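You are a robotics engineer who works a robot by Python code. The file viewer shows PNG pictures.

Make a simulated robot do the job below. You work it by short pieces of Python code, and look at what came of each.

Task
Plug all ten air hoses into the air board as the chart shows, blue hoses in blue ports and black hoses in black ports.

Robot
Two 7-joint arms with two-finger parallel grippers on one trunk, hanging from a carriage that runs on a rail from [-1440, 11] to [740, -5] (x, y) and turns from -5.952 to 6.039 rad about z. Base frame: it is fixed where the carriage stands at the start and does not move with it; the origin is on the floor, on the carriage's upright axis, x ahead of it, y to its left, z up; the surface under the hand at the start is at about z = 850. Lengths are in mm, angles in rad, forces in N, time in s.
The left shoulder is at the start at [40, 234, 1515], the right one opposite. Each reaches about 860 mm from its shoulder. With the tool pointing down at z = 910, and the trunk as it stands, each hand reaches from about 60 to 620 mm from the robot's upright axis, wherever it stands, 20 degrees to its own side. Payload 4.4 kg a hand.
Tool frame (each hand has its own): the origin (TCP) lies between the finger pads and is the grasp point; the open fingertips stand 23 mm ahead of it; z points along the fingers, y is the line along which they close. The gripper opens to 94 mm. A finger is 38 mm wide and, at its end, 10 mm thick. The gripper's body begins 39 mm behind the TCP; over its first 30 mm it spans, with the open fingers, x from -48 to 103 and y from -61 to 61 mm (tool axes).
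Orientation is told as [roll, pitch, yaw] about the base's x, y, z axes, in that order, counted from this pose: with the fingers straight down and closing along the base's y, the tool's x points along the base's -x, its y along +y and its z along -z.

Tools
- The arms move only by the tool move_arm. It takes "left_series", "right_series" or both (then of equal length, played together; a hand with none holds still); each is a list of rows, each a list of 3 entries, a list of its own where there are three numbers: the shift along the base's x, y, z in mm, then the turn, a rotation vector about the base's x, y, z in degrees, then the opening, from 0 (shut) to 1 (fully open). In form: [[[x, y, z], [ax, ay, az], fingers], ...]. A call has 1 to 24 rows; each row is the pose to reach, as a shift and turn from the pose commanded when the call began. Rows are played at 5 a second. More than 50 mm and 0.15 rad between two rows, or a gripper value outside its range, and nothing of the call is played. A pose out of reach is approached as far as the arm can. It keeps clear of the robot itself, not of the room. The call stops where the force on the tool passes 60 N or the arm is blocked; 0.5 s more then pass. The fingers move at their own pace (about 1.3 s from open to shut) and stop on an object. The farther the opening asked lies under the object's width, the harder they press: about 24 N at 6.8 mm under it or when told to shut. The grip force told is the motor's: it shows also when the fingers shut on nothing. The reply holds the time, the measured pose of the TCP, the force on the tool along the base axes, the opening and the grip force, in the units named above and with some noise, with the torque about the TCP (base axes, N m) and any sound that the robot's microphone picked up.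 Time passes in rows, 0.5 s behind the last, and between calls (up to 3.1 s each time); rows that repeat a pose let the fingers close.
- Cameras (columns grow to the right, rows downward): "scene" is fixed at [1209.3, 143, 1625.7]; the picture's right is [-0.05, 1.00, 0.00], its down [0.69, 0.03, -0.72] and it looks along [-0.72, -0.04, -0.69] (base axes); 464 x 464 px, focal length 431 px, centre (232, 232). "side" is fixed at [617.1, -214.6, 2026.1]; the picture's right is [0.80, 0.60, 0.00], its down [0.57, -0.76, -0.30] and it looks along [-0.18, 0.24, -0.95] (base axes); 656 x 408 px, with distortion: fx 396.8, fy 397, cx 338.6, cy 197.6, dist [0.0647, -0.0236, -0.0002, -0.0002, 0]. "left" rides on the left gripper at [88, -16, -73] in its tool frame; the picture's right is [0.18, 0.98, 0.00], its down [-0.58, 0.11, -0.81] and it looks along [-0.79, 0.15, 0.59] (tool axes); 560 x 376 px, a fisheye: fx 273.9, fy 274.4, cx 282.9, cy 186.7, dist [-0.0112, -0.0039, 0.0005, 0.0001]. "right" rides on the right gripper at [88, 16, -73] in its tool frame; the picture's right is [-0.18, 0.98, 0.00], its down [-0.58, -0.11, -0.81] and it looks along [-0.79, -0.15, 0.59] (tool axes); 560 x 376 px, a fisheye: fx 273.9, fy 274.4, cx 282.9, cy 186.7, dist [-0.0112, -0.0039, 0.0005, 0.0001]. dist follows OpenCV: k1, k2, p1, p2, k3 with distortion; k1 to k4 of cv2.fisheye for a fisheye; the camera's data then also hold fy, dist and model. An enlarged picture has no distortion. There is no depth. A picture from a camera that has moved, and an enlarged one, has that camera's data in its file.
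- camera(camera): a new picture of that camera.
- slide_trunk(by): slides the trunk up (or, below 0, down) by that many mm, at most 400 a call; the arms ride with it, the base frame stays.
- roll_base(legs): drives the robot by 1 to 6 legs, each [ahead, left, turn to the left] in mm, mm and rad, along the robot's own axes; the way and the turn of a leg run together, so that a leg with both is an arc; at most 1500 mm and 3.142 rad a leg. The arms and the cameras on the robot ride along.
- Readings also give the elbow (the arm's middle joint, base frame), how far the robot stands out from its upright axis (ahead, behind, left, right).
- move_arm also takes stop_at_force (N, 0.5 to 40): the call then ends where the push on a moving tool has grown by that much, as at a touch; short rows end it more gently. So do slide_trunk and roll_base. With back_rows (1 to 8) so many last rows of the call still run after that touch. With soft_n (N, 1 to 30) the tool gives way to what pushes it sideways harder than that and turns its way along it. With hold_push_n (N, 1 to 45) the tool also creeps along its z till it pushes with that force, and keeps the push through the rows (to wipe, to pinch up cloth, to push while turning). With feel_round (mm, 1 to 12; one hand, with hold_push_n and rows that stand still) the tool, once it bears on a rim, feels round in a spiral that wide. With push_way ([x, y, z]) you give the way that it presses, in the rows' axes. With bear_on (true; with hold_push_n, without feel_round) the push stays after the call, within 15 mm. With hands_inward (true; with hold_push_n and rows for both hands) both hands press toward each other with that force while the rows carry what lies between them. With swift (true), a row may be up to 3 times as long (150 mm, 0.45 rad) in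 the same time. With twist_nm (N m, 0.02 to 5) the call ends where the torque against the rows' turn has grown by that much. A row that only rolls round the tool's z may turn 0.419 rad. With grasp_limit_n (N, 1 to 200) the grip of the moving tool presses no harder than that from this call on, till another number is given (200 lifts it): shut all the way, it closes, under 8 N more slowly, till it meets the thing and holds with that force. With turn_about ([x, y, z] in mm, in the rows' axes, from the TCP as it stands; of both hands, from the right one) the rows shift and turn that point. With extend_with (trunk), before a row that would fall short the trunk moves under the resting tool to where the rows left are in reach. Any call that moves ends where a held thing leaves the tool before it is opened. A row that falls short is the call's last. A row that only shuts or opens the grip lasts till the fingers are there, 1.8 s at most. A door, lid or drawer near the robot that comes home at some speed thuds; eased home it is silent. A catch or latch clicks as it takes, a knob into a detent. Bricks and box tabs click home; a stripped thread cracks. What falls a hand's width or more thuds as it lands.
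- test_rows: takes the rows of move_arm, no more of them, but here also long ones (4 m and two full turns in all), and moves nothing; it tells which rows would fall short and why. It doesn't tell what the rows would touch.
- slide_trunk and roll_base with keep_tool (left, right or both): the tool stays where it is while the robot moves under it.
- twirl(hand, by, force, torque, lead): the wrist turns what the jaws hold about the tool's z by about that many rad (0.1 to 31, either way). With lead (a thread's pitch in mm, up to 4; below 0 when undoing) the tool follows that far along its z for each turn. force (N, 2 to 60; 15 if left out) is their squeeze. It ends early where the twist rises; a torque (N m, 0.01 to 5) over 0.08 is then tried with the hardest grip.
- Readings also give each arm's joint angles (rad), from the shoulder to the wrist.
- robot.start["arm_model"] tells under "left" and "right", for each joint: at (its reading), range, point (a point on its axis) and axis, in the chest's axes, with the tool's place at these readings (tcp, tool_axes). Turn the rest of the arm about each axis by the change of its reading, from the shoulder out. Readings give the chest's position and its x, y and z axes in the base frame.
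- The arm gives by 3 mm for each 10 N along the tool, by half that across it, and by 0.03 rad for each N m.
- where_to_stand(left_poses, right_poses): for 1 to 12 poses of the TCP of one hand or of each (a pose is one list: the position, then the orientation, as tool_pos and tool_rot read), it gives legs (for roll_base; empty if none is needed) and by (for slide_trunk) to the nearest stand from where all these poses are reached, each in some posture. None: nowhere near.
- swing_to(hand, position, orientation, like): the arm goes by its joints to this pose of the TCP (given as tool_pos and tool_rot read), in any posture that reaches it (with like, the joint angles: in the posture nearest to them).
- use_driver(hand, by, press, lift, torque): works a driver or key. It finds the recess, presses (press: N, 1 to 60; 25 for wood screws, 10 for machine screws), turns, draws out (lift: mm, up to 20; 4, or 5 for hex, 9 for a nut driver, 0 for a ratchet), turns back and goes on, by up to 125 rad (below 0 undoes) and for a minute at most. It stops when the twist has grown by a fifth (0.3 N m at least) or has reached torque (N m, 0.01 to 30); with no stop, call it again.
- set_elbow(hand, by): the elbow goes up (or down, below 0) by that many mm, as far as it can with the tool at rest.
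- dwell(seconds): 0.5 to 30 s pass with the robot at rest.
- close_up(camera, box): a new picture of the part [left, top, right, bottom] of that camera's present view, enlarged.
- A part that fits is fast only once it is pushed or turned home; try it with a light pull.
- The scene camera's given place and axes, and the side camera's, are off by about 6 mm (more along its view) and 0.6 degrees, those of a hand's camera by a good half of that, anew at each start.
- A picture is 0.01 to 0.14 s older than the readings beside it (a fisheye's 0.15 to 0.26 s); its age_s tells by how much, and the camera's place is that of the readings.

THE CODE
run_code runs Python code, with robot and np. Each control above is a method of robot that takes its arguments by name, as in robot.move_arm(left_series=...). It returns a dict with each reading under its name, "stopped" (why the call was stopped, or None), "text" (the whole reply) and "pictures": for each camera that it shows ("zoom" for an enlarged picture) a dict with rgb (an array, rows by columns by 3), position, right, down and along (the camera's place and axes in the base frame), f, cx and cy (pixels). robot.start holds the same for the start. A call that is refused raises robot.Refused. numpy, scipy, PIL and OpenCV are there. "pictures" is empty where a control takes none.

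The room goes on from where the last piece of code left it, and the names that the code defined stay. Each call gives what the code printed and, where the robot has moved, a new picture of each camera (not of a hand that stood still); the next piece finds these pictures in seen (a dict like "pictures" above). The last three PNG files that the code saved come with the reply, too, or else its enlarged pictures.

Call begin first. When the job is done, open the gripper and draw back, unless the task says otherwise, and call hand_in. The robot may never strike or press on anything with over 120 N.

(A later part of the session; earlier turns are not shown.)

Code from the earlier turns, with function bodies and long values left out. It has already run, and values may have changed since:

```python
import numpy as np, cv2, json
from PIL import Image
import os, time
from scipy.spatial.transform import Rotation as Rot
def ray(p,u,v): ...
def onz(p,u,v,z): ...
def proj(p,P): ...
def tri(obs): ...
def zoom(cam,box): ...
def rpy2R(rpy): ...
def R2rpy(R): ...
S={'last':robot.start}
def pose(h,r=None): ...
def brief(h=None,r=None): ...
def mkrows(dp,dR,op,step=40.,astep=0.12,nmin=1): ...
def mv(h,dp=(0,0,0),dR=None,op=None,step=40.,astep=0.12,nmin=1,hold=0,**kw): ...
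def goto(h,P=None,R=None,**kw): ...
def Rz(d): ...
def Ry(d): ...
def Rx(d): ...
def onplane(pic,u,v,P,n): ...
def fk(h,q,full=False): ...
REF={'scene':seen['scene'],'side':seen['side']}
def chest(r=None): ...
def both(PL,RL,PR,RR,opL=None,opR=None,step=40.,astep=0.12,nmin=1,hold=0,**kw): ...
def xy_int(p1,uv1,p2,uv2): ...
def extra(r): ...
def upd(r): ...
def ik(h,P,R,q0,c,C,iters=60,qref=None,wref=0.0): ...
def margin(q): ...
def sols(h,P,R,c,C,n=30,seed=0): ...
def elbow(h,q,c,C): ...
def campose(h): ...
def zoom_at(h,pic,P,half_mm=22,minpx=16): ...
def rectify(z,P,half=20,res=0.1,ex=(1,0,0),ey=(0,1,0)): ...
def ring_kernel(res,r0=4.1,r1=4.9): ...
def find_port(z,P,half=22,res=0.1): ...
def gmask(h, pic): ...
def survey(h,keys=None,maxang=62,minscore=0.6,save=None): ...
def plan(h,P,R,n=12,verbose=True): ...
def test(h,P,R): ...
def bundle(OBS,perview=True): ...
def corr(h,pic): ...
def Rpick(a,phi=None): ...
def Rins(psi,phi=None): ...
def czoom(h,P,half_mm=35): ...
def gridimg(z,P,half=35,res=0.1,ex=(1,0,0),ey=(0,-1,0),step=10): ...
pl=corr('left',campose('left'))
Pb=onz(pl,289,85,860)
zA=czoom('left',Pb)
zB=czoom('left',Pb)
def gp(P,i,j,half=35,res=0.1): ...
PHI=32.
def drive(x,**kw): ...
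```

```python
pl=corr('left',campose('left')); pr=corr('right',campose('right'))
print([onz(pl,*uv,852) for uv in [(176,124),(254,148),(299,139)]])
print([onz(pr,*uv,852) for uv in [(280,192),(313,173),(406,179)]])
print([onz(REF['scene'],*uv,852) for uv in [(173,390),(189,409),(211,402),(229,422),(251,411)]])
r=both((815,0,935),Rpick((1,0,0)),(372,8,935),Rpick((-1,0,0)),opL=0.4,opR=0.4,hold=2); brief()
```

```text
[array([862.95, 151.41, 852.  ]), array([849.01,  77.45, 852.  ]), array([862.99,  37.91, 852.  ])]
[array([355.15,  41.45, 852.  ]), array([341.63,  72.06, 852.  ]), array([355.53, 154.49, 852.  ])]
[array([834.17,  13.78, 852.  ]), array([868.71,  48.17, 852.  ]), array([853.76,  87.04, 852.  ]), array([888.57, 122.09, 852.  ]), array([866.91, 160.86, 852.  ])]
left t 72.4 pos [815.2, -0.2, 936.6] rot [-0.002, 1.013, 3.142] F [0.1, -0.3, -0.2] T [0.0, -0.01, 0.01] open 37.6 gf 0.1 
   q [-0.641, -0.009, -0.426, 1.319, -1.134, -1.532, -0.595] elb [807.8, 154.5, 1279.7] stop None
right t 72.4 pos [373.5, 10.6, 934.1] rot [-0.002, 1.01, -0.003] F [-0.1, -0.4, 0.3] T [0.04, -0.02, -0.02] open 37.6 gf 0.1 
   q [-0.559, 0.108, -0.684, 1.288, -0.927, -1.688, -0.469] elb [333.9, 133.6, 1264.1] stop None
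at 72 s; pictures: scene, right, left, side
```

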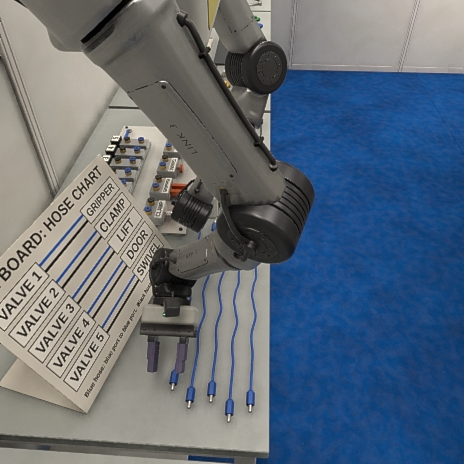

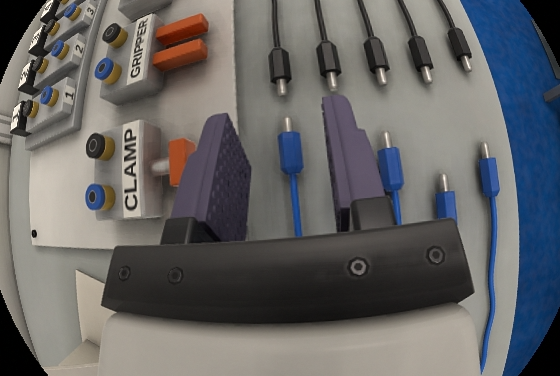

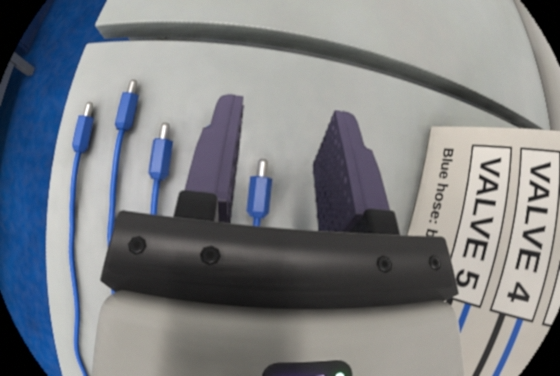

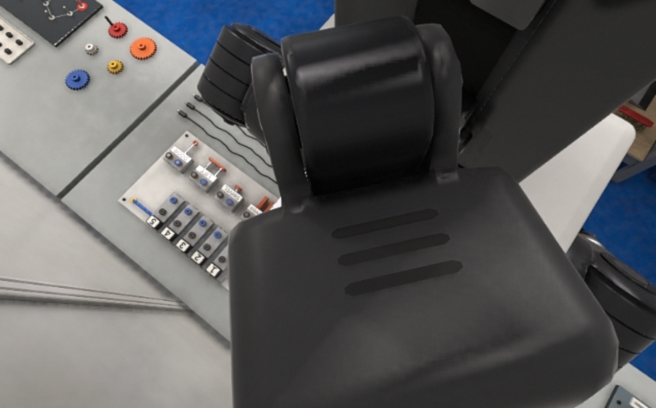

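```python
from scipy.ndimage import map_coordinates
DIM=dict(R=8.08,L=24.0,T=6.0,r2=3.6,pr=3.5,pl=14.0,ch=2.5,tr=2.1)
def plug_edges(F,Rp,camo,D=None,n=10):
    # Rp columns: axis a, vertex dir v, a x v.  returns list of (P0,P1,tag)
    D=D or DIM; a,v,w=Rp.T; E=[]
    ang=np.arange(6)*np.pi/3; dirs=[np.cos(t)*v+np.sin(t)*w for t in ang]
    Vf=[F+D['R']*d for d in dirs]; Vr=[F-D['L']*a+D['R']*d for d in dirs]; Vt=[F-(D['L']+D['T'])*a+D['r2']*d for d in dirs]
    vis=[];vist=[]
    for i in range(6):
        j=(i+1)%6; nrm=dirs[i]+dirs[j]; vis.append((camo-Vf[i])@nrm>0)
        nt=np.cross(Vr[j]-Vr[i],Vt[i]-Vr[i]); nt*=np.sign(nt@nrm); vist.append((camo-Vr[i])@nt>0)
    fv=(camo-F)@a>0
    for i in range(6):
        j=(i+1)%6
        if vis[i] or vis[i-1]: E.append((Vf[i],Vr[i],'sil' if vis[i]!=vis[i-1] else 'cre'))
        if vis[i] or fv: E.append((Vf[i],Vf[j],'front' if vis[i] else 'frontb'))
        if vis[i] or vist[i]: E.append((Vr[i],Vr[j],'rear'))
        if vist[i]!=vist[i-1]: E.append((Vr[i],Vt[i],'tap'))
    c=camo-F; c=c-a*(c@a); c/=np.linalg.norm(c); s=np.cross(a,c)
    for sg in (1,-1):
        E.append((F+a*3+sg*s*D['pr'],F+a*(D['pl']-D['ch'])+sg*s*D['pr'],'pin'))
        E.append((F+a*(D['pl']-D['ch'])+sg*s*D['pr'],F+a*D['pl']+sg*s*D['tr'],'cham'))
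    cc=-c if fv else c
    t=np.radians([-50,0,50]); Q=[F+a*D['pl']+D['tr']*(np.cos(x)*cc+np.sin(x)*s) for x in t]
    E.append((Q[0],Q[1],'tip'));E.append((Q[1],Q[2],'tip'))
    return E
def drawplug(z,F,Rp,im=None,col=(255,255,0)):
    im=z['rgb'].copy() if im is None else im
    for p0,p1,tag in plug_edges(F,Rp,z['position']):
        a_,b_=proj(z,[p0,p1])-0.5; cv2.line(im,tuple(np.round(a_*16).astype(int)),tuple(np.round(b_*16).astype(int)),col,1,cv2.LINE_AA,4)
    return im
NS={'sil':12,'cre':8,'front':4,'frontb':2,'rear':3,'tap':3,'pin':6,'cham':2,'tip':2}
def samples(z,F,Rp,occl=None,D=None):
    E=plug_edges(F,Rp,z['position'],D); P=[];T=[];tags=[]
    for p0,p1,tag in E:
        m=NS[tag]
        for t in (np.arange(m)+0.5)/m: P.append(p0+(p1-p0)*t);T.append((p1-p0)/np.linalg.norm(p1-p0));tags.append(tag)
    P=np.array(P);T=np.array(T); 
    if occl is not None:
        k=~occl(P); P=P[k];T=T[k];tags=[t for t,kk in zip(tags,k) if kk]
    return P,T,tags
def gradimg(z,sig):
    g=np.sqrt(z['rgb'].astype(np.float32)+4); g=cv2.GaussianBlur(g,(0,0),sig)
    return cv2.Sobel(g,cv2.CV_32F,1,0,ksize=3)/8*sig,cv2.Sobel(g,cv2.CV_32F,0,1,ksize=3)/8*sig
def escore(z,G,P,T):
    uv=proj(z,P); t=proj(z,P+T*0.3)-uv; t/=np.linalg.norm(t,axis=1)[:,None]; u=(uv-0.5).astype(np.float32)
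    gx=cv2.remap(G[0],u[None,:,0],u[None,:,1],cv2.INTER_LINEAR)[0]; gy=cv2.remap(G[1],u[None,:,0],u[None,:,1],cv2.INTER_LINEAR)[0]
    gn=np.linalg.norm(gx*(-t[:,1:2])+gy*t[:,0:1],axis=1)
    return np.mean(gn/(gn+0.25))
from scipy.optimize import minimize
def Rflat(yaw): 
    a=np.array([np.cos(yaw),np.sin(yaw),0]); v=np.array([-a[1],a[0],0]); return np.array([a,v,np.cross(a,v)]).T
def fit_table(z,F0,yaw0,rng=7,zz=852.):
    F0=np.array([F0[0],F0[1],zz]); sc=z['f']/np.linalg.norm(F0-z['position'])
    G=gradimg(z,max(1.5,0.45*sc)); best=[]
    for dy_ in np.radians([-9,-6,-3,0,3,6,9]):
        P,T,_=samples(z,F0,Rflat(yaw0+dy_))
        for dx in np.arange(-rng,rng+.1,1.0):
            for dy in np.arange(-rng,rng+.1,1.0):
                best.append((escore(z,G,P+[dx,dy,0],T),dx,dy,dy_))
    best.sort(reverse=True); x=np.array([best[0][1],best[0][2],best[0][3]*20])
    for sig in (0.3,0.15):
        G=gradimg(z,max(1.2,sig*sc))
        f=lambda x:-escore(z,G,*samples(z,F0+[x[0],x[1],0],Rflat(yaw0+x[2]/20))[:2])
        s=minimize(f,x,method='Nelder-Mead',options=dict(initial_simplex=np.vstack([x,x+0.4*np.eye(3)]),xatol=0.02,fatol=1e-4)); x=s.x
    return F0+[x[0],x[1],0],yaw0+x[2]/20,-s.fun
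pl=corr('left',campose('left')); pr=corr('right',campose('right'))
FL=onz(pl,261,176,852); FR=onz(pr,289,131,852)
zl=czoom('left',FL-[8,0,0],30); zr=czoom('right',FR+[8,0,0],30)
t0=time.time()
FL,yL,sL=fit_table(zl,FL,0); FR,yR,sR=fit_table(zr,FR,np.pi); print(FL,np.degrees(yL),sL,FR,np.degrees(yR),sR,time.time()-t0)
Image.fromarray(np.hstack([drawplug(zl,FL,Rflat(yL)),drawplug(zr,FR,Rflat(yR))])).save('a.png')
```

```text
[819.01  -1.59 852.  ] -0.04294667975411964 0.6217980796584348 [336.68   4.3  852.  ] 179.92416885392728 0.620367530628582 2.053255796432495
at 72 s; pictures: a.png
```

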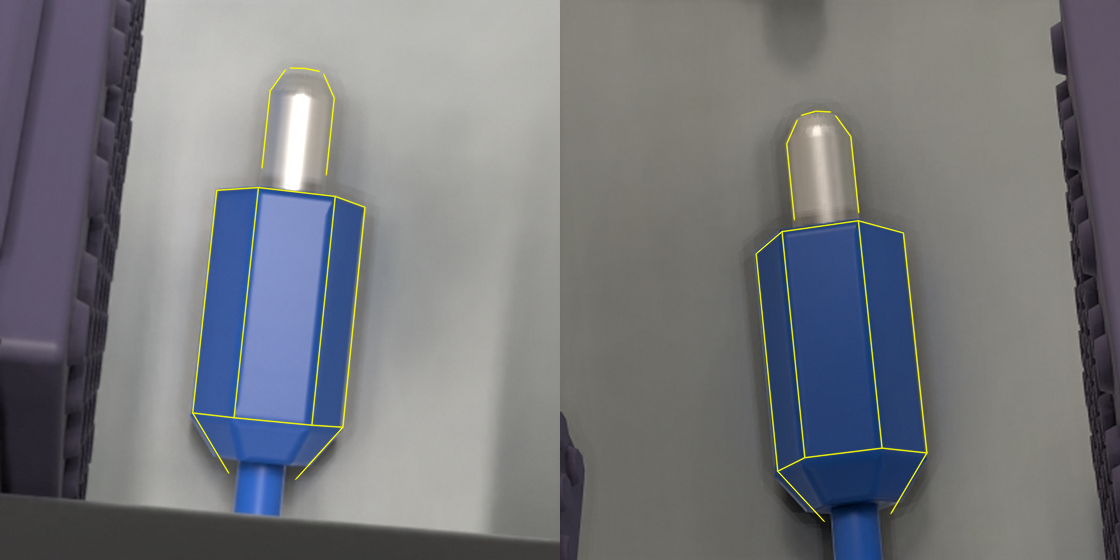

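```python
DIM.update(T=5.0,r2=4.2)
GB=14.0
def tcp_pick(F,yaw,z):
    a=np.array([np.cos(yaw),np.sin(yaw),0]); f=np.radians(PHI)
    P=F-a*(GB-19*np.sin(f)+23*np.cos(f)); P[2]=z; return P,Rpick(a)
PL,RL=tcp_pick(FL,yL,895); PR,RR=tcp_pick(FR,yR,895)
r=both(PL,RL,PR,RR,opL=0.25,opR=0.25,hold=3,step=20); brief()
zl=czoom('left',FL-[8,0,0],30); zr=czoom('right',FR+[8,0,0],30)
FL,yL,sL=fit_table(zl,FL,yL,3); FR,yR,sR=fit_table(zr,FR,yR,3); print(FL,np.degrees(yL),sL,FR,np.degrees(yR),sR)
Image.fromarray(np.hstack([drawplug(zl,FL,Rflat(yL)),drawplug(zr,FR,Rflat(yR))])).save('a.png')
PL,RL=tcp_pick(FL,yL,882); PR,RR=tcp_pick(FR,yR,882)
r=both(PL,RL,PR,RR,hold=1,step=10); brief()
for h in ['left','right']:
    r=mv(h,(0,0,-14),step=1.0,stop_at_force=3); brief(h)
```

```text
left t 73.7 pos [795.6, -2.9, 892.7] rot [-0.002, 1.013, 3.142] F [-0.4, 0.3, -0.4] T [-0.02, 0.02, 0.01] open 23.7 gf 0.1 
   q [-0.522, -0.073, -0.431, 1.049, -1.147, -1.487, -0.464] elb [785.6, 116.0, 1259.0] stop None
right t 73.7 pos [360.9, 2.9, 893.6] rot [-0.003, 1.012, -0.003] F [-0.4, 0.1, 0.3] T [0.03, 0.0, -0.02] open 23.5 gf 0.1 
   q [-0.475, 0.079, -0.667, 1.082, -0.908, -1.59, -0.394] elb [343.1, 109.0, 1249.9] stop None
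[819.6    0.79 852.  ] -3.1121712729360893 0.4536094490579483 [337.25   5.35 852.  ] 178.3838293418723 0.6384466164286633
left t 74.6 pos [795.1, 1.9, 883.5] rot [-0.004, 1.017, 3.084] F [-0.1, -0.3, -0.2] T [-0.03, -0.01, -0.01] open 23.7 gf 0.1 
   q [-0.499, -0.07, -0.457, 0.965, -1.173, -1.457, -0.426] elb [784.7, 109.9, 1255.7] stop None
right t 74.6 pos [360.9, 4.9, 883.4] rot [-0.001, 1.015, -0.03] F [-0.1, 0.6, 0.5] T [0.0, 0.0, 0.0] open 23.5 gf 0.0 
   q [-0.45, 0.056, -0.653, 1.011, -0.894, -1.567, -0.358] elb [352.2, 95.2, 1249.0] stop None
STOPPED stopped in row 8 (left hand): the force on the tool changed by as much as was asked; the commanded pose now lies on the row's line, as far along as the tool got
left t 76.6 pos [795.4, 4.3, 878.5] rot [-0.005, 1.014, 3.082] F [0.8, -0.4, 0.2] T [0.03, -0.01, 0.0] open 23.4 gf 0.1 
   q [-0.483, -0.075, -0.457, 0.927, -1.171, -1.449, -0.405] elb [784.6, 108.3, 1251.0] stop stopped in row 8 (left hand): the force on the tool changed by as much as was asked; the commanded pose now lies on the row's line, as far along as the tool got
STOPPED stopped in row 7 (right hand): the force on the tool changed by as much as was asked; the commanded pose now lies on the row's line, as far along as the tool got
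right t 78.6 pos [360.3, 5.1, 877.2] rot [-0.003, 1.013, -0.03] F [-0.7, 0.0, 0.1] T [-0.01, -0.05, 0.04] open 23.5 gf 0.1 
   q [-0.435, 0.047, -0.653, 0.972, -0.894, -1.553, -0.342] elb [355.4, 93.3, 1242.5] stop stopped in row 7 (right hand): the force on the tool changed by as much as was asked; the commanded pose now lies on the row's line, as far along as the tool got
at 79 s; pictures: scene, right, left, side, a.png
```

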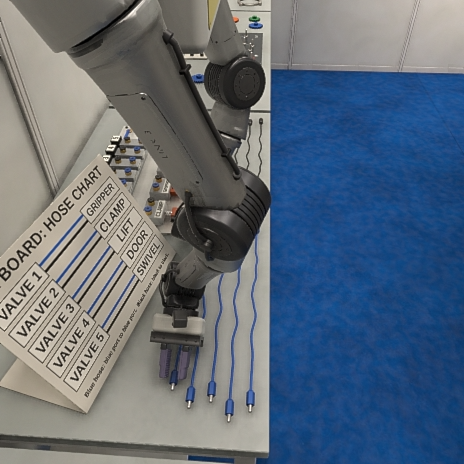

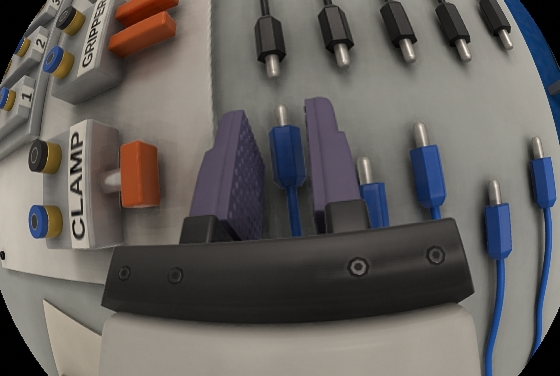

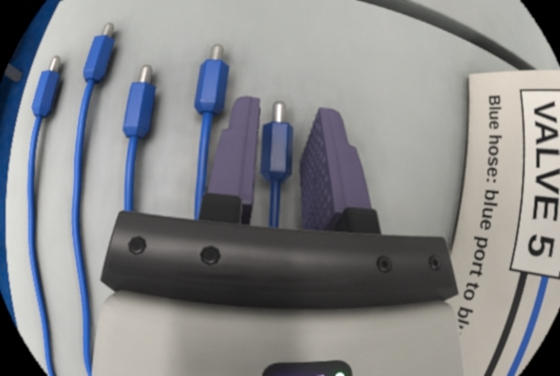

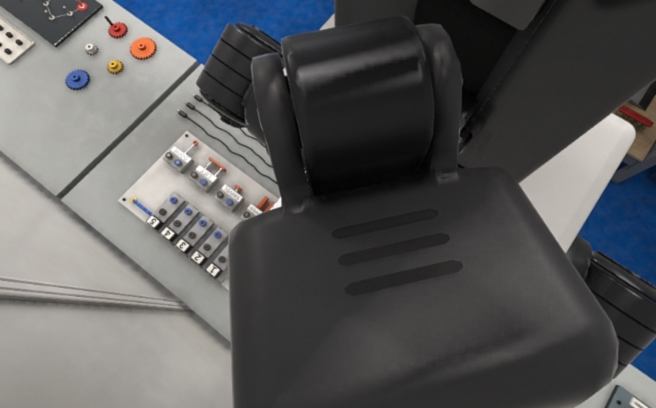

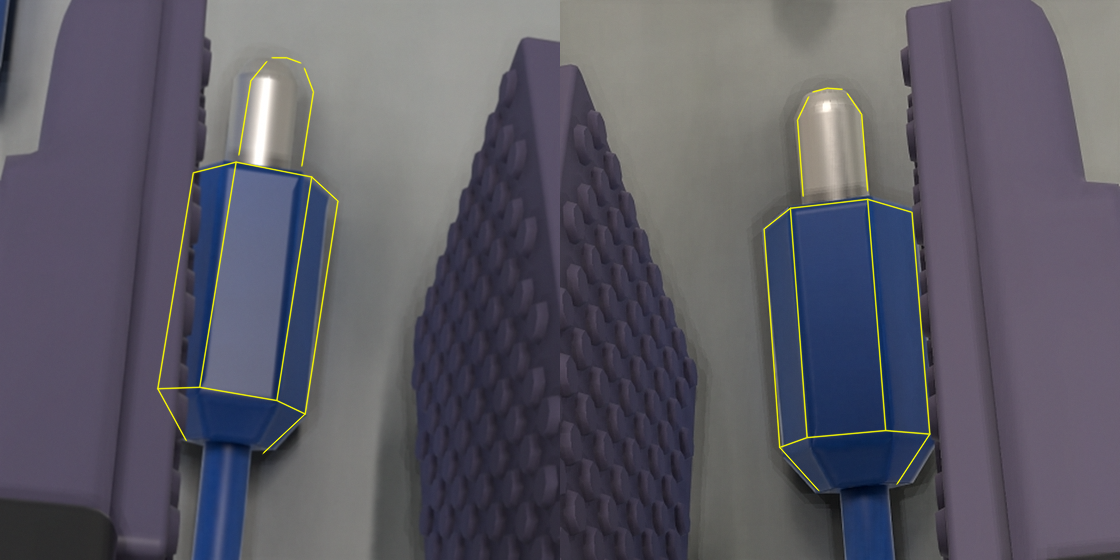

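```python
def finger_occl(h,z,gap=None):
    p,R=pose(h); gap=S['last'][h+'_opening'] if gap is None else gap
    o=R.T@(z['position']-p)
    boxes=[(np.array([-19.5,gap/2-0.8,-30]),np.array([19.5,gap/2+14,23.5])),(np.array([-19.5,-gap/2-14,-30]),np.array([19.5,-gap/2+0.8,23.5])),(np.array([-27,-55,-60.]),np.array([27,55,-37.]))]
    def f(P):
        d=(P-p)@R-o; out=np.zeros(len(P),bool)
        for lo,hi in boxes:
            t0=(lo-o)/d; t1=(hi-o)/d; tn=np.minimum(t0,t1).max(1); tf=np.maximum(t0,t1).min(1); out|=(tn<tf)&(tn<1)&(tf>0)
        return out
    return f
def refine(z,F,Rp,free,occl=None,sigs=(0.4,0.2,0.12),prior=None):
    # free: list of 6-vectors (world translation mm, world rotvec*20) about plug middle
    B=np.array(free,float); x=np.zeros(len(B)); sc=z['f']/np.linalg.norm(F-z['position']); M=F-Rp[:,0]*8
    def ap(x):
        d=x@B; dR=Rot.from_rotvec(d[3:]/20).as_matrix(); return M+dR@(F-M)+d[:3],dR@Rp
    for sig in sigs:
        G=gradimg(z,max(1.2,sig*sc))
        f=lambda x:-escore(z,G,*samples(z,*ap(x),occl)[:2])+(0 if prior is None else np.sum((x/prior)**2)*0.005)
        s=minimize(f,x,method='Nelder-Mead',options=dict(initial_simplex=np.vstack([x,x+0.6*np.eye(len(x))]),xatol=0.03,fatol=2e-4,maxfev=400)); x=s.x
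    return (*ap(x),-s.fun)
I6=np.eye(6); ims=[]
for h,F,yw in (('left',FL,0.),('right',FR,np.pi)):
    z=czoom(h,F-Rflat(yw)[:,0]*8,30); oc=finger_occl(h,z); res=[]
    vd=(F-z['position']); vd/=np.linalg.norm(vd)
    for dy in (-2,0,2):
        for dyaw in (-0.06,0,0.06):
            res.append(refine(z,F+[0,dy,4],Rflat(yw+dyaw),[I6[0],I6[1],np.r_[vd*4,0,0,0],I6[5]],oc))
    res.sort(key=lambda t:-t[2]); 
    for F2,R2,sc in res[:3]: print(h,F2,np.degrees(np.arctan2(R2[1,0],R2[0,0])),sc)
    F2,R2,sc=res[0]; p,R=pose(h); print('in tool',R.T@(F2-p))
    ims.append(drawplug(z,F2,R2))
Image.fromarray(np.hstack(ims)).save('a.png'); brief()
```

```text
left [820.74   2.28 854.26] 0.27992175892539917 0.6243174596685939
left [820.48   2.69 855.32] -0.8060966749770276 0.6184272424507876
left [820.45   2.68 855.4 ] -0.8885060168805048 0.6182026687689423
in tool [-6.51 -1.45 34.67]
right [337.73   5.25 855.84] -179.99866921552677 0.6891277157405109
right [337.72   5.25 855.81] -179.965743540644 0.6891090956751319
right [338.44   5.35 857.74] 179.70591036640653 0.6815750137513001
in tool [-6.17 -0.43 30.45]
left t 78.6 pos [794.7, 2.2, 878.1] rot [-0.005, 1.014, 3.082] F [0.7, -0.5, -0.6] T [0.0, 0.0, 0.01] open 23.8 gf 0.0 
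   q [-0.483, -0.075, -0.457, 0.929, -1.171, -1.449, -0.408] elb [784.6, 108.3, 1251.0] stop stopped in row 7 (right hand): the force on the tool changed by as much as was asked; the commanded pose now lies on the row's line, as far along as the tool got
right t 78.6 pos [360.3, 5.1, 877.2] rot [-0.003, 1.013, -0.03] F [-0.7, 0.0, 0.1] T [-0.01, -0.05, 0.04] open 23.5 gf 0.1 
   q [-0.435, 0.047, -0.653, 0.972, -0.894, -1.553, -0.342] elb [355.4, 93.3, 1242.5] stop stopped in row 7 (right hand): the force on the tool changed by as much as was asked; the commanded pose now lies on the row's line, as far along as the tool got
at 79 s; pictures: a.png
```

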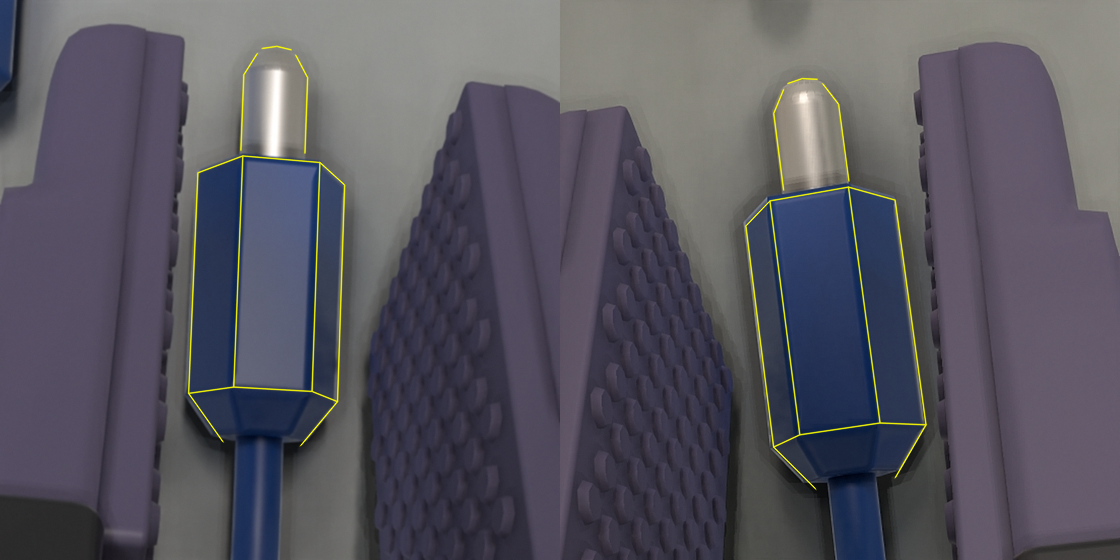

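```python
def cam_in_tool(h,r=None,pic=None):
    p,R=pose(h,r); pic=pic or campose(h); Cm=np.array([pic['right'],pic['down'],pic['along']]).T
    return R.T@(pic['position']-p),R.T@Cm
def fkw(h,r=None):
    r=r or S['last']; c,C=chest(r); P,Rt=fk(h,r[h+'_joint angles']); return c+C@P,C@Rt
def show():
    for h in ['left','right']:
        pic=campose(h); t,Rc=cam_in_tool(h,pic=pic); print(h,'tool',pose(h)[0],'fk',fkw(h)[0],'cam',pic['position'],'cam in tool',t,Rc[:,2]*100,'chest',S['last']['chest position'])
r=upd(robot.dwell(seconds=0.5)); show()
r=both(pose('left')[0]+[0,0,4],None,pose('right')[0]+[0,0,4],None,hold=2); show()
r=mv('left',(0,0,0),Rz(3.4),hold=2); show()
r=mv('right',(0,0,0),Rz(1.7),hold=2); show()
r=mv('right',(0,0,0),hold=2); show()
r=mv('left',(0,0,0),hold=2); show()
```

```text
left tool [794.9   2.3 878.1] fk [795.27   2.22 878.99] cam [782.  20. 991.] cam in tool [ 88.48 -17.26 -71.41] [-79.18  14.91  59.23] chest [588.2, -3.9, 1595.2]
right tool [360.2   5.3 877.2] fk [360.54   5.56 878.77] cam [377.   21.  991.2] cam in tool [ 88.07  16.03 -74.24] [-79.33 -14.84  59.06] chest [588.2, -3.9, 1595.2]
left tool [794.6   2.7 882.6] fk [795.86   2.24 882.65] cam [782.5  19.8 994.6] cam in tool [ 88.16 -16.7  -70.22] [-79.21  14.88  59.19] chest [588.2, -3.9, 1595.2]
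right tool [358.9   4.5 882.3] fk [360.     4.54 882.97] cam [378.1  20.3 996. ] cam in tool [ 86.55  16.2  -76.11] [-79.24 -14.84  59.17] chest [588.2, -3.9, 1595.2]
left tool [794.1   4.  881.8] fk [794.61   2.48 882.85] cam [779.1  18.8 994.9] cam in tool [ 88.27 -15.31 -72.18] [-79.33  15.05  58.99] chest [588.3, -3.8, 1595.2]
right tool [359.3   4.7 882.3] fk [360.7    4.87 882.96] cam [378.5  20.6 995.9] cam in tool [ 86.47  16.3  -76.05] [-79.24 -14.86  59.17] chest [588.3, -3.8, 1595.2]
left tool [793.9   3.8 881.8] fk [794.44   2.31 882.83] cam [778.9  18.7 994.9] cam in tool [ 88.05 -15.18 -72.5 ] [-79.15  14.88  59.28] chest [588.2, -3.9, 1595.2]
right tool [359.1   4.9 882.3] fk [359.64   5.74 882.75] cam [377.2  20.8 995.3] cam in tool [ 86.47  15.8  -74.99] [-79.36 -15.    58.96] chest [588.2, -3.9, 1595.2]
left tool [793.9   3.9 881.8] fk [794.44   2.31 882.83] cam [778.9  18.7 994.8] cam in tool [ 87.96 -15.08 -72.45] [-79.15  14.88  59.28] chest [588.2, -3.9, 1595.2]
right tool [359.1   5.  882.3] fk [360.3    5.73 882.75] cam [377.3  20.8 995.3] cam in tool [ 86.41  15.85 -75.04] [-79.38 -15.1   58.93] chest [588.2, -3.9, 1595.2]
left tool [793.9   3.9 881.8] fk [793.85   2.24 882.84] cam [778.9  18.7 994.8] cam in tool [ 87.96 -15.08 -72.45] [-79.15  14.88  59.27] chest [588.2, -3.9, 1595.2]
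right tool [359.2   5.  882.3] fk [360.3    5.73 882.75] cam [377.3  20.8 995.3] cam in tool [ 86.32  15.72 -75.15] [-79.27 -14.99  59.1 ] chest [588.2, -3.9, 1595.2]
at 83 s; pictures: scene, right, left, side
```

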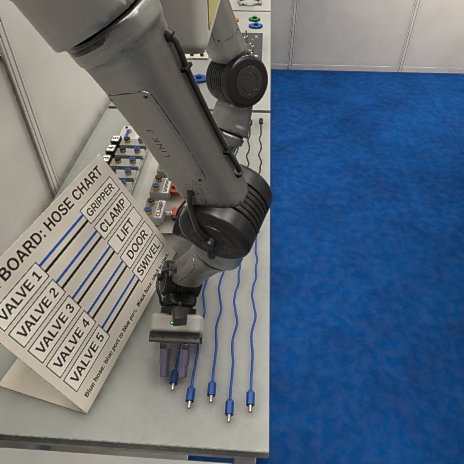

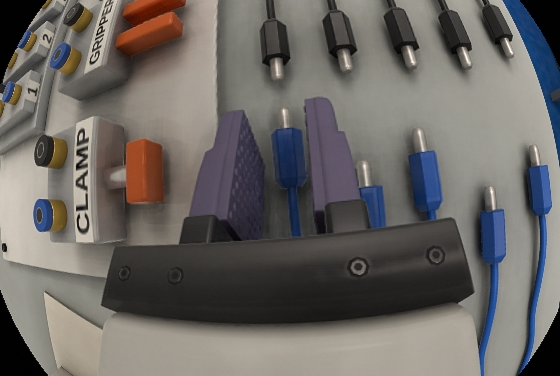

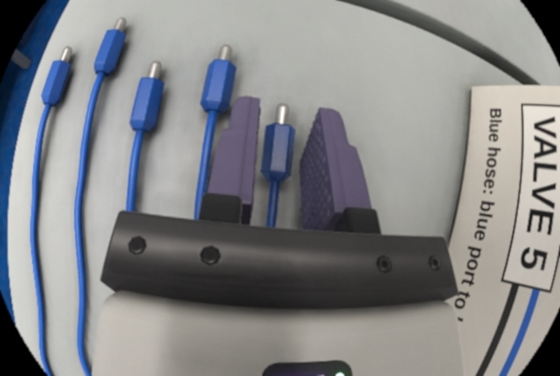

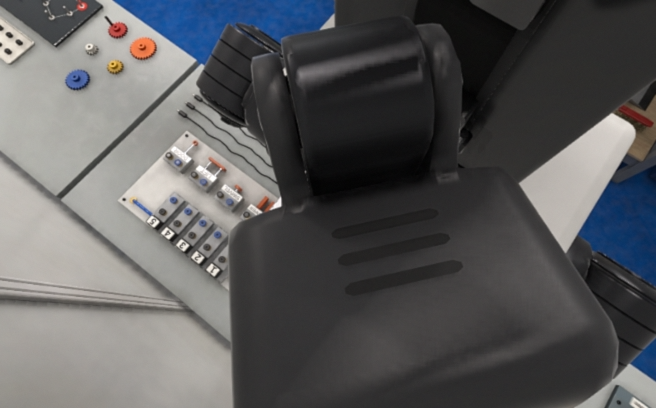

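```python
def camT(h):
    s=1 if h=='left' else -1
    rt=np.array([0.1846*s,0.9828,0]); al=np.array([-0.7925,0.1488*s,0.5915]); al/=np.linalg.norm(al); rt-=al*(rt@al); rt/=np.linalg.norm(rt)
    return np.array([88,-16*s,-73.]),np.array([rt,np.cross(al,rt),al]).T
def pose_from(h,pic):
    t,Rc=camT(h); Cm=np.array([pic['right'],pic['down'],pic['along']]).T
    R=Rot.from_matrix(Cm@Rc.T).as_matrix(); return np.array(pic['position'])-R@t,R
poser=pose
def pose(h,r=None):
    if r is not None: return poser(h,r)
    return pose_from(h,campose(h))
ZT=849.; ZP=856.; ZG=878.4
def see_table(h,F,yw,rng=0):
    z=czoom(h,F-Rflat(yw)[:,0]*8,30); oc=finger_occl(h,z); F=np.array([F[0],F[1],ZP])
    if rng: F,yw,_=fit_table(z,F,yw,rng,ZP)
    res=[]
    for dy in (-1.5,0,1.5):
        for dyaw in (-0.04,0.04):
            res.append(refine(z,F+Rflat(yw)[:,1]*dy,Rflat(yw+dyaw),[I6[0],I6[1],I6[5]],oc))
    res.sort(key=lambda t:-t[2]); F2,R2,sc=res[0]; yw=np.arctan2(R2[1,0],R2[0,0])
    print(h,'plug',F2,round(np.degrees(yw),1),round(sc,2)); return F2,yw,drawplug(z,F2,R2)
FL,yL,i1=see_table('left',np.array([820.5,2.5,856]),0.); FR,yR,i2=see_table('right',np.array([337.7,5.2,856]),np.pi)
PL,RL=tcp_pick(FL,yL,ZG); PR,RR=tcp_pick(FR,yR,ZG)
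r=both(PL,RL,PR,RR,hold=2,step=2); print(pose('left')[0],PL,pose('right')[0],PR); brief()
FL,yL,i1=see_table('left',FL,yL); FR,yR,i2=see_table('right',FR,yR)
r=both(None,None,None,None,opL=0,opR=0,hold=6); brief()
zl=czoom('left',FL-[8,0,0],30); zr=czoom('right',FR+[8,0,0],30)
Image.fromarray(np.hstack([drawplug(zl,FL,Rflat(yL)),drawplug(zr,FR,Rflat(yR))])).save('a.png')
```

```text
left plug [818.88   1.56 856.  ] 0.1 0.64
right plug [338.27   4.62 856.  ] -179.9 0.68
[795.34   0.66 877.37] [795.44   1.52 878.4 ] [360.51   5.63 878.9 ] [361.71   4.67 878.4 ]
left t 83.6 pos [796.3, 0.1, 879.1] rot [-0.005, 1.014, 3.136] F [-0.5, 0.2, -0.6] T [0.02, -0.01, -0.01] open 23.8 gf 0.0 
   q [-0.478, -0.084, -0.429, 0.939, -1.145, -1.459, -0.408] elb [776.9, 100.2, 1250.4] stop None
right t 83.6 pos [358.6, 5.0, 879.6] rot [0.0, 1.013, 0.004] F [0.3, 0.4, 0.3] T [0.0, -0.03, 0.02] open 23.5 gf 0.0 
   q [-0.438, 0.056, -0.668, 0.976, -0.909, -1.548, -0.349] elb [352.6, 93.3, 1246.4] stop None
left plug [817.65   2.01 856.  ] -0.0 0.62
right plug [337.5    6.29 856.  ] 180.0 0.67
left t 85.6 pos [796.3, -0.1, 879.1] rot [-0.006, 1.013, -3.137] F [0.2, -0.3, -0.4] T [0.01, 0.0, 0.03] open 14.6 gf 23.9 
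   q [-0.476, -0.086, -0.426, 0.939, -1.141, -1.459, -0.408] elb [776.9, 100.2, 1250.4] stop None
right t 85.6 pos [358.6, 5.0, 879.6] rot [0.0, 1.013, 0.004] F [-0.6, 0.6, -0.1] T [0.0, -0.05, 0.0] open 14.7 gf 24.0 
   q [-0.438, 0.056, -0.668, 0.976, -0.909, -1.548, -0.349] elb [352.6, 93.3, 1246.4] stop None
at 86 s; pictures: scene, right, left, side, a.png
```

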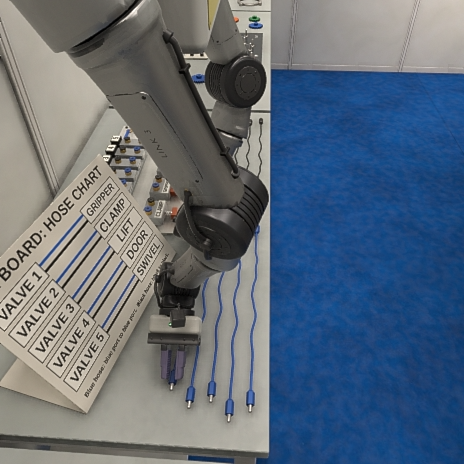

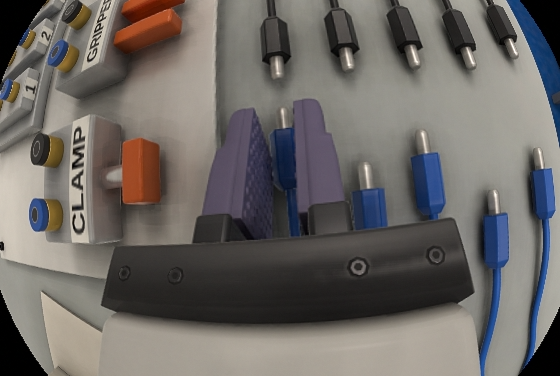

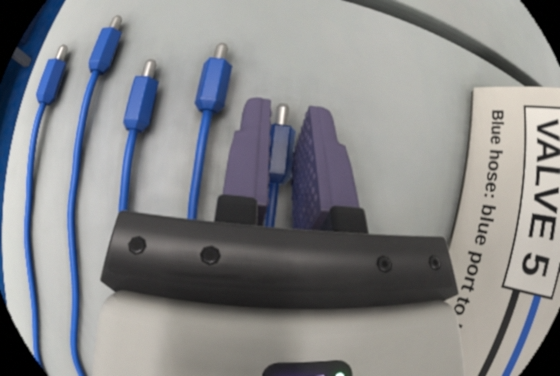

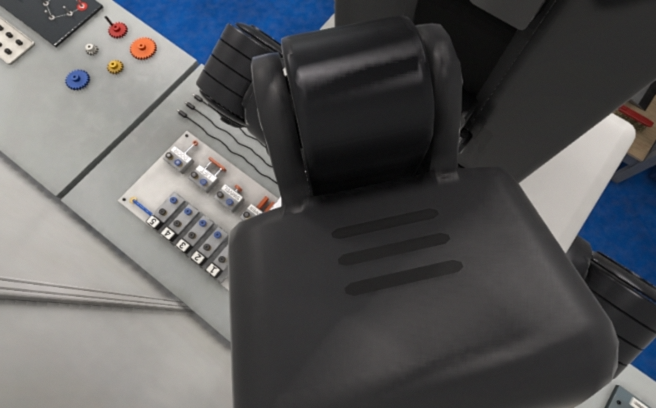

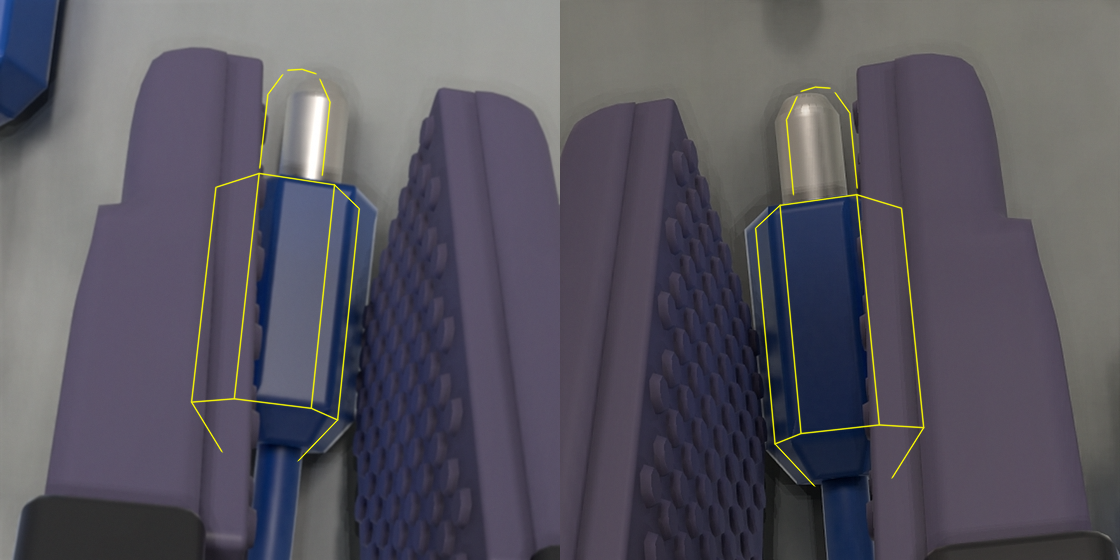

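```python
def mv2(dL,dR,**kw):
    return both(pose('left')[0]+np.array(dL,float),None,pose('right')[0]+np.array(dR,float),None,**kw)
def tool_view(h,z):
    # the enlarged picture with its camera given in tool axes
    t,Rc=camT(h); p=dict(z); p['position']=t; p['right'],p['down'],p['along']=Rc.T; return corr(h,p)
def nominal_hand():
    f=np.radians(PHI); a=np.array([np.sin(f),0,np.cos(f)]); up=np.array([np.cos(f),0,-np.sin(f)])
    F=a*(GB-19*np.sin(f)+23*np.cos(f))-up*(ZG-ZP); v=np.array([0,1.,0]); return F,np.array([a,v,np.cross(a,v)]).T
def occl_tool(o,gap):
    boxes=[(np.array([-19.5,gap/2-0.3,-30]),np.array([19.5,gap/2+14,23.5])),(np.array([-19.5,-gap/2-14,-30]),np.array([19.5,-gap/2+0.3,23.5])),(np.array([-27,-55,-60.]),np.array([27,55,-37.]))]
    def f(P):
        d=P-o; out=np.zeros(len(P),bool)
        for lo,hi in boxes:
            t0=(lo-o)/d; t1=(hi-o)/d; tn=np.minimum(t0,t1).max(1); tf=np.maximum(t0,t1).min(1); out|=(tn<tf)&(tn<1)&(tf>0)
        return out
    return f
HAND={}
def see_hand(h,start=None,wide=False):
    F0,Rp0=start or nominal_hand()
    pic=campose(h); tv=tool_view(h,pic); uv=proj(tv,F0-Rp0[:,0]*7); s=55
    z=tool_view(h,zoom(h,[uv[0]-s,uv[1]-s,uv[0]+s,uv[1]+s])); oc=occl_tool(z['position'],S['last'][h+'_opening'])
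    a=Rp0[:,0]; vd=F0-z['position']; vd/=np.linalg.norm(vd); up=np.cross(Rp0[:,1],a)
    free=[np.r_[a,0,0,0],I6[1],np.r_[vd*3,0,0,0],np.r_[0,0,0,0,2,0],np.r_[0,0,0,np.cross([0,1,0],a)],np.r_[0,0,0,a*3]]
    res=[]
    for da in ((-4,-2,0,2,4) if wide else (-1.2,0,1.2)):
        for dy in (-0.6,0.6):
            res.append(refine(z,F0+a*da+[0,dy,0],Rp0,free,oc,sigs=(0.35,0.15),prior=np.array([5,1.5,1,1.5,1,3])))
    res.sort(key=lambda t:-t[2])
    for F,Rp,sc in res[:3]:
        a=Rp[:,0]; print(h,'F',F,'tip',F+a*14,'phi',round(np.degrees(np.arctan2(a[0],a[2])),1),'side',round(np.degrees(np.arcsin(a[1])),1),'roll',round(np.degrees(np.arcsin(Rp[1,2])),1),round(sc,3))
    F,Rp,sc=res[0]; HAND[h]=(F,Rp); return drawplug(z,F,Rp)
print(nominal_hand()[0])
r=mv2((-3,0,25),(3,0,25),step=8,hold=1); brief()
t0=time.time(); Image.fromarray(np.hstack([see_hand('left'),see_hand('right')])).save('a.png'); print(time.time()-t0)
```

```text
[-6.58  0.   31.75]
left t 86.9 pos [792.7, 1.0, 904.2] rot [-0.006, 1.017, -3.138] F [0.9, -0.7, 0.5] T [0.01, 0.0, 0.02] open 14.6 gf 23.9 
   q [-0.55, -0.07, -0.435, 1.101, -1.147, -1.508, -0.485] elb [784.1, 124.6, 1259.8] stop None
right t 86.9 pos [362.6, 5.4, 903.5] rot [0.0, 1.013, 0.004] F [-0.1, -0.5, -0.8] T [-0.02, 0.0, 0.03] open 14.7 gf 23.9 
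   q [-0.497, 0.089, -0.672, 1.134, -0.915, -1.613, -0.415] elb [340.2, 116.3, 1253.4] stop None
left F [-9.05 -1.2  33.41] tip [-1.86 -1.   45.42] phi 30.9 side 0.8 roll -21.1 0.749
left F [-8.59  1.2  32.88] tip [-1.43  1.35 44.91] phi 30.8 side 0.6 roll -2.8 0.708
left F [-7.56  0.91 31.57] tip [-0.64  1.25 43.73] phi 29.7 side 1.4 roll -3.9 0.695
right F [-7.42 -0.67 31.63] tip [-0.45 -0.61 43.78] phi 29.9 side 0.2 roll -0.2 0.703
right F [-7.61 -0.6  31.82] tip [-0.66 -0.68 43.97] phi 29.8 side -0.3 roll 1.6 0.701
right F [-8.13 -0.65 32.16] tip [-0.6  -0.71 43.96] phi 32.5 side -0.3 roll -4.6 0.689
25.321987628936768
at 87 s; pictures: scene, right, left, side, a.png
```

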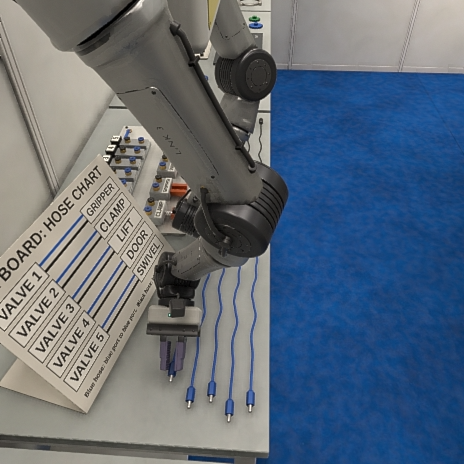

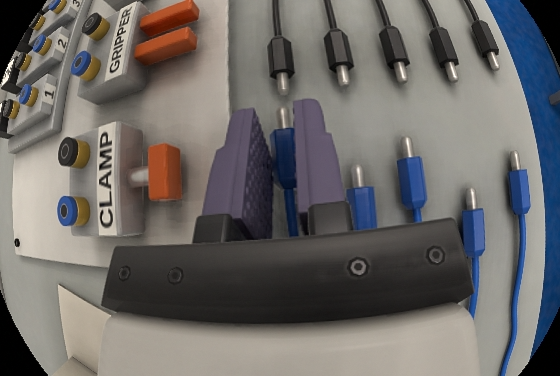

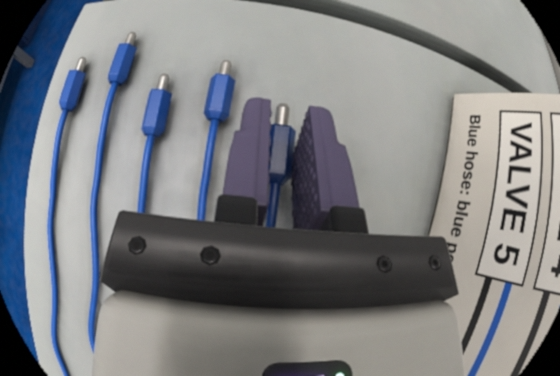

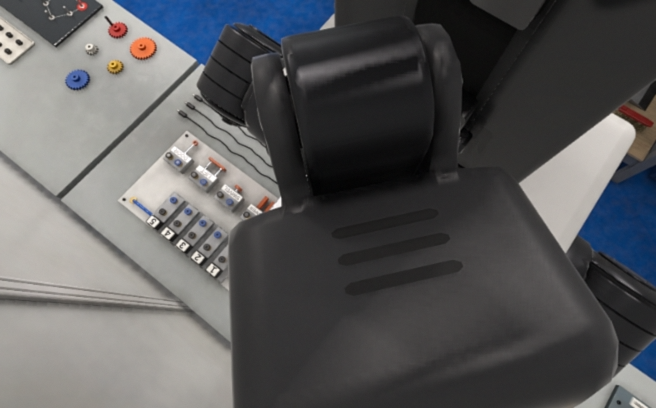

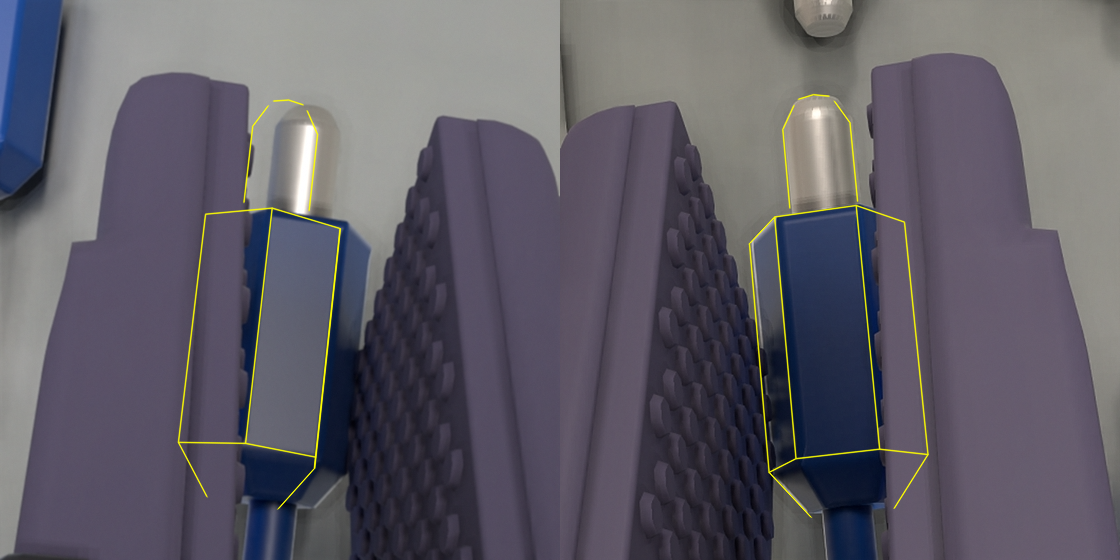

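```python
def Rplug(psi,beta):
    # plug leaning: beta=0 level, pin pointing along psi; beta=90 pin straight down, camera side towards psi
    b=np.radians(beta); hdir=np.array([np.cos(np.radians(psi)),np.sin(np.radians(psi)),0]); ez=np.array([0,0,1.])
    a=np.cos(b)*hdir-np.sin(b)*ez; up=np.sin(b)*hdir+np.cos(b)*ez; f=np.radians(PHI)
    z=np.cos(f)*a-np.sin(f)*up; x=np.sin(f)*a+np.cos(f)*up
    return np.array([x,np.cross(z,x),z]).T
def tcp_for(F,psi,beta):
    R=Rplug(psi,beta); return np.array(F,float)-R@nominal_hand()[0],R
def arch(xc,y,z,beta,slack=0.97,L=428):
    b=np.radians(max(beta,1e-3)); half=L*np.sin(b)/b*slack/2+29*np.cos(b)
    return (*tcp_for((xc+half,y,z),0,beta),*tcp_for((xc-half,y,z),180,beta))
r=both(*arch(580,25,950,12,0.99),step=15); brief()
r=both(*arch(580,45,1000,45),step=15,astep=0.06,hold=2); brief()
a=zoom('scene',[100,120,320,340])
```

```text
left t 88.7 pos [800.6, 25.6, 978.2] rot [0.003, 0.802, -3.14] F [0.2, -0.4, 0.4] T [-0.02, -0.02, 0.01] open 14.6 gf 24.0 
   q [-0.824, 0.049, -0.456, 1.63, -1.025, -1.447, -0.693] elb [828.5, 210.0, 1322.5] stop None
right t 88.7 pos [357.0, 24.8, 976.0] rot [0.003, 0.799, 0.002] F [-0.3, 0.2, 0.0] T [-0.04, 0.02, 0.0] open 14.7 gf 24.3 
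   q [-0.717, 0.25, -0.667, 1.639, -0.817, -1.609, -0.569] elb [282.4, 179.3, 1303.2] stop None
left t 91.3 pos [787.8, 43.4, 1032.8] rot [0.0, 0.227, -3.139] F [0.1, -0.2, 0.1] T [0.01, 0.0, -0.03] open 14.6 gf 23.4 
   q [-1.035, 0.271, -0.447, 2.049, -0.494, -1.171, -0.86] elb [909.8, 254.2, 1383.2] stop None
right t 91.3 pos [373.3, 46.4, 1031.6] rot [-0.001, 0.227, -0.003] F [1.2, -0.1, -0.2] T [-0.01, -0.03, 0.0] open 14.7 gf 24.2 
   q [-0.918, 0.499, -0.644, 2.056, -0.431, -1.264, -0.618] elb [194.5, 209.4, 1369.7] stop None
at 92 s; pictures: scene, right, left, side, 358_zoom.png
```

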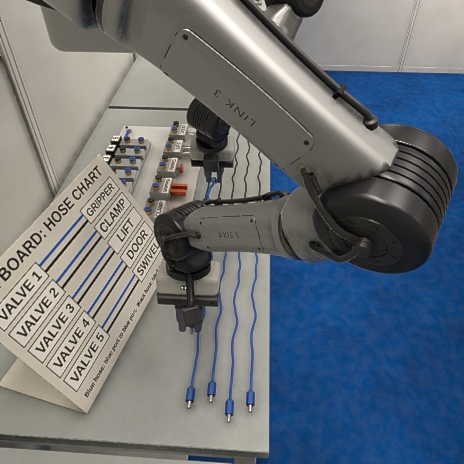

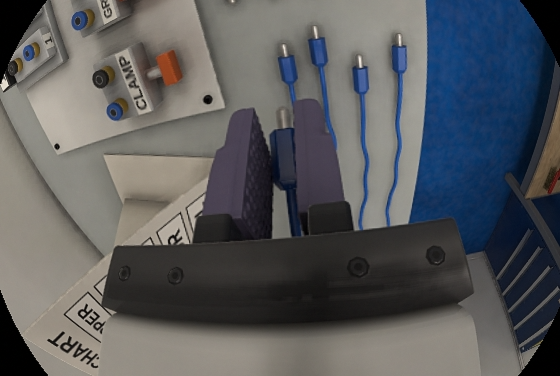

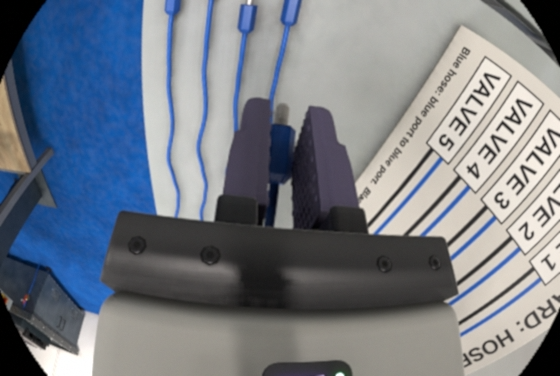

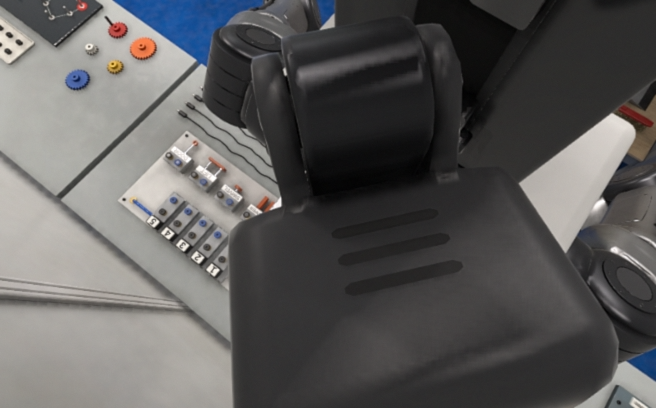

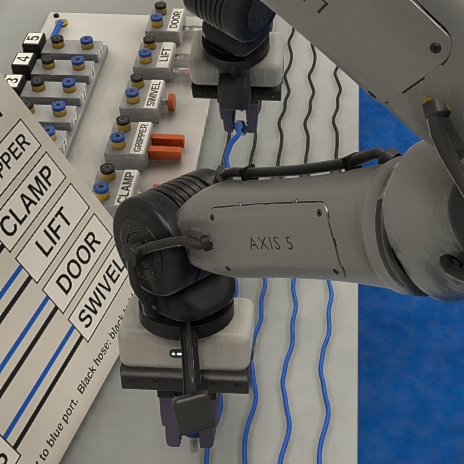

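```python
r=drive(100)
c,C=chest()
r=both(*arch(c[0],-40,1000,90,0.95),step=15,astep=0.07,hold=2); brief()
a=zoom('scene',[90,20,300,230]); b=zoom('side',[100,40,340,260])
```

```text
chest [106.6, -1.0, 1594.9] [104.6, -3.5, -1.573] None
left t 97.9 pos [257.9, -39.1, 1023.9] rot [0.002, -0.556, -3.14] F [1.1, 0.3, 0.5] T [-0.05, -0.01, 0.02] open 14.6 gf 24.1 
   q [-0.742, 0.595, -0.545, 1.998, 0.576, -0.752, -1.14] elb [536.6, 152.6, 1341.5] stop None
right t 97.9 pos [-47.8, -39.2, 1025.4] rot [0.004, -0.557, -0.004] F [0.5, 0.5, -1.0] T [-0.03, 0.02, 0.02] open 14.7 gf 23.2 
   q [-0.595, 0.742, -0.777, 2.002, 0.485, -0.66, -0.876] elb [-366.9, 106.5, 1339.9] stop None
at 98 s; pictures: scene, right, left, side, 364_zoom.png, 365_zoom.png
```

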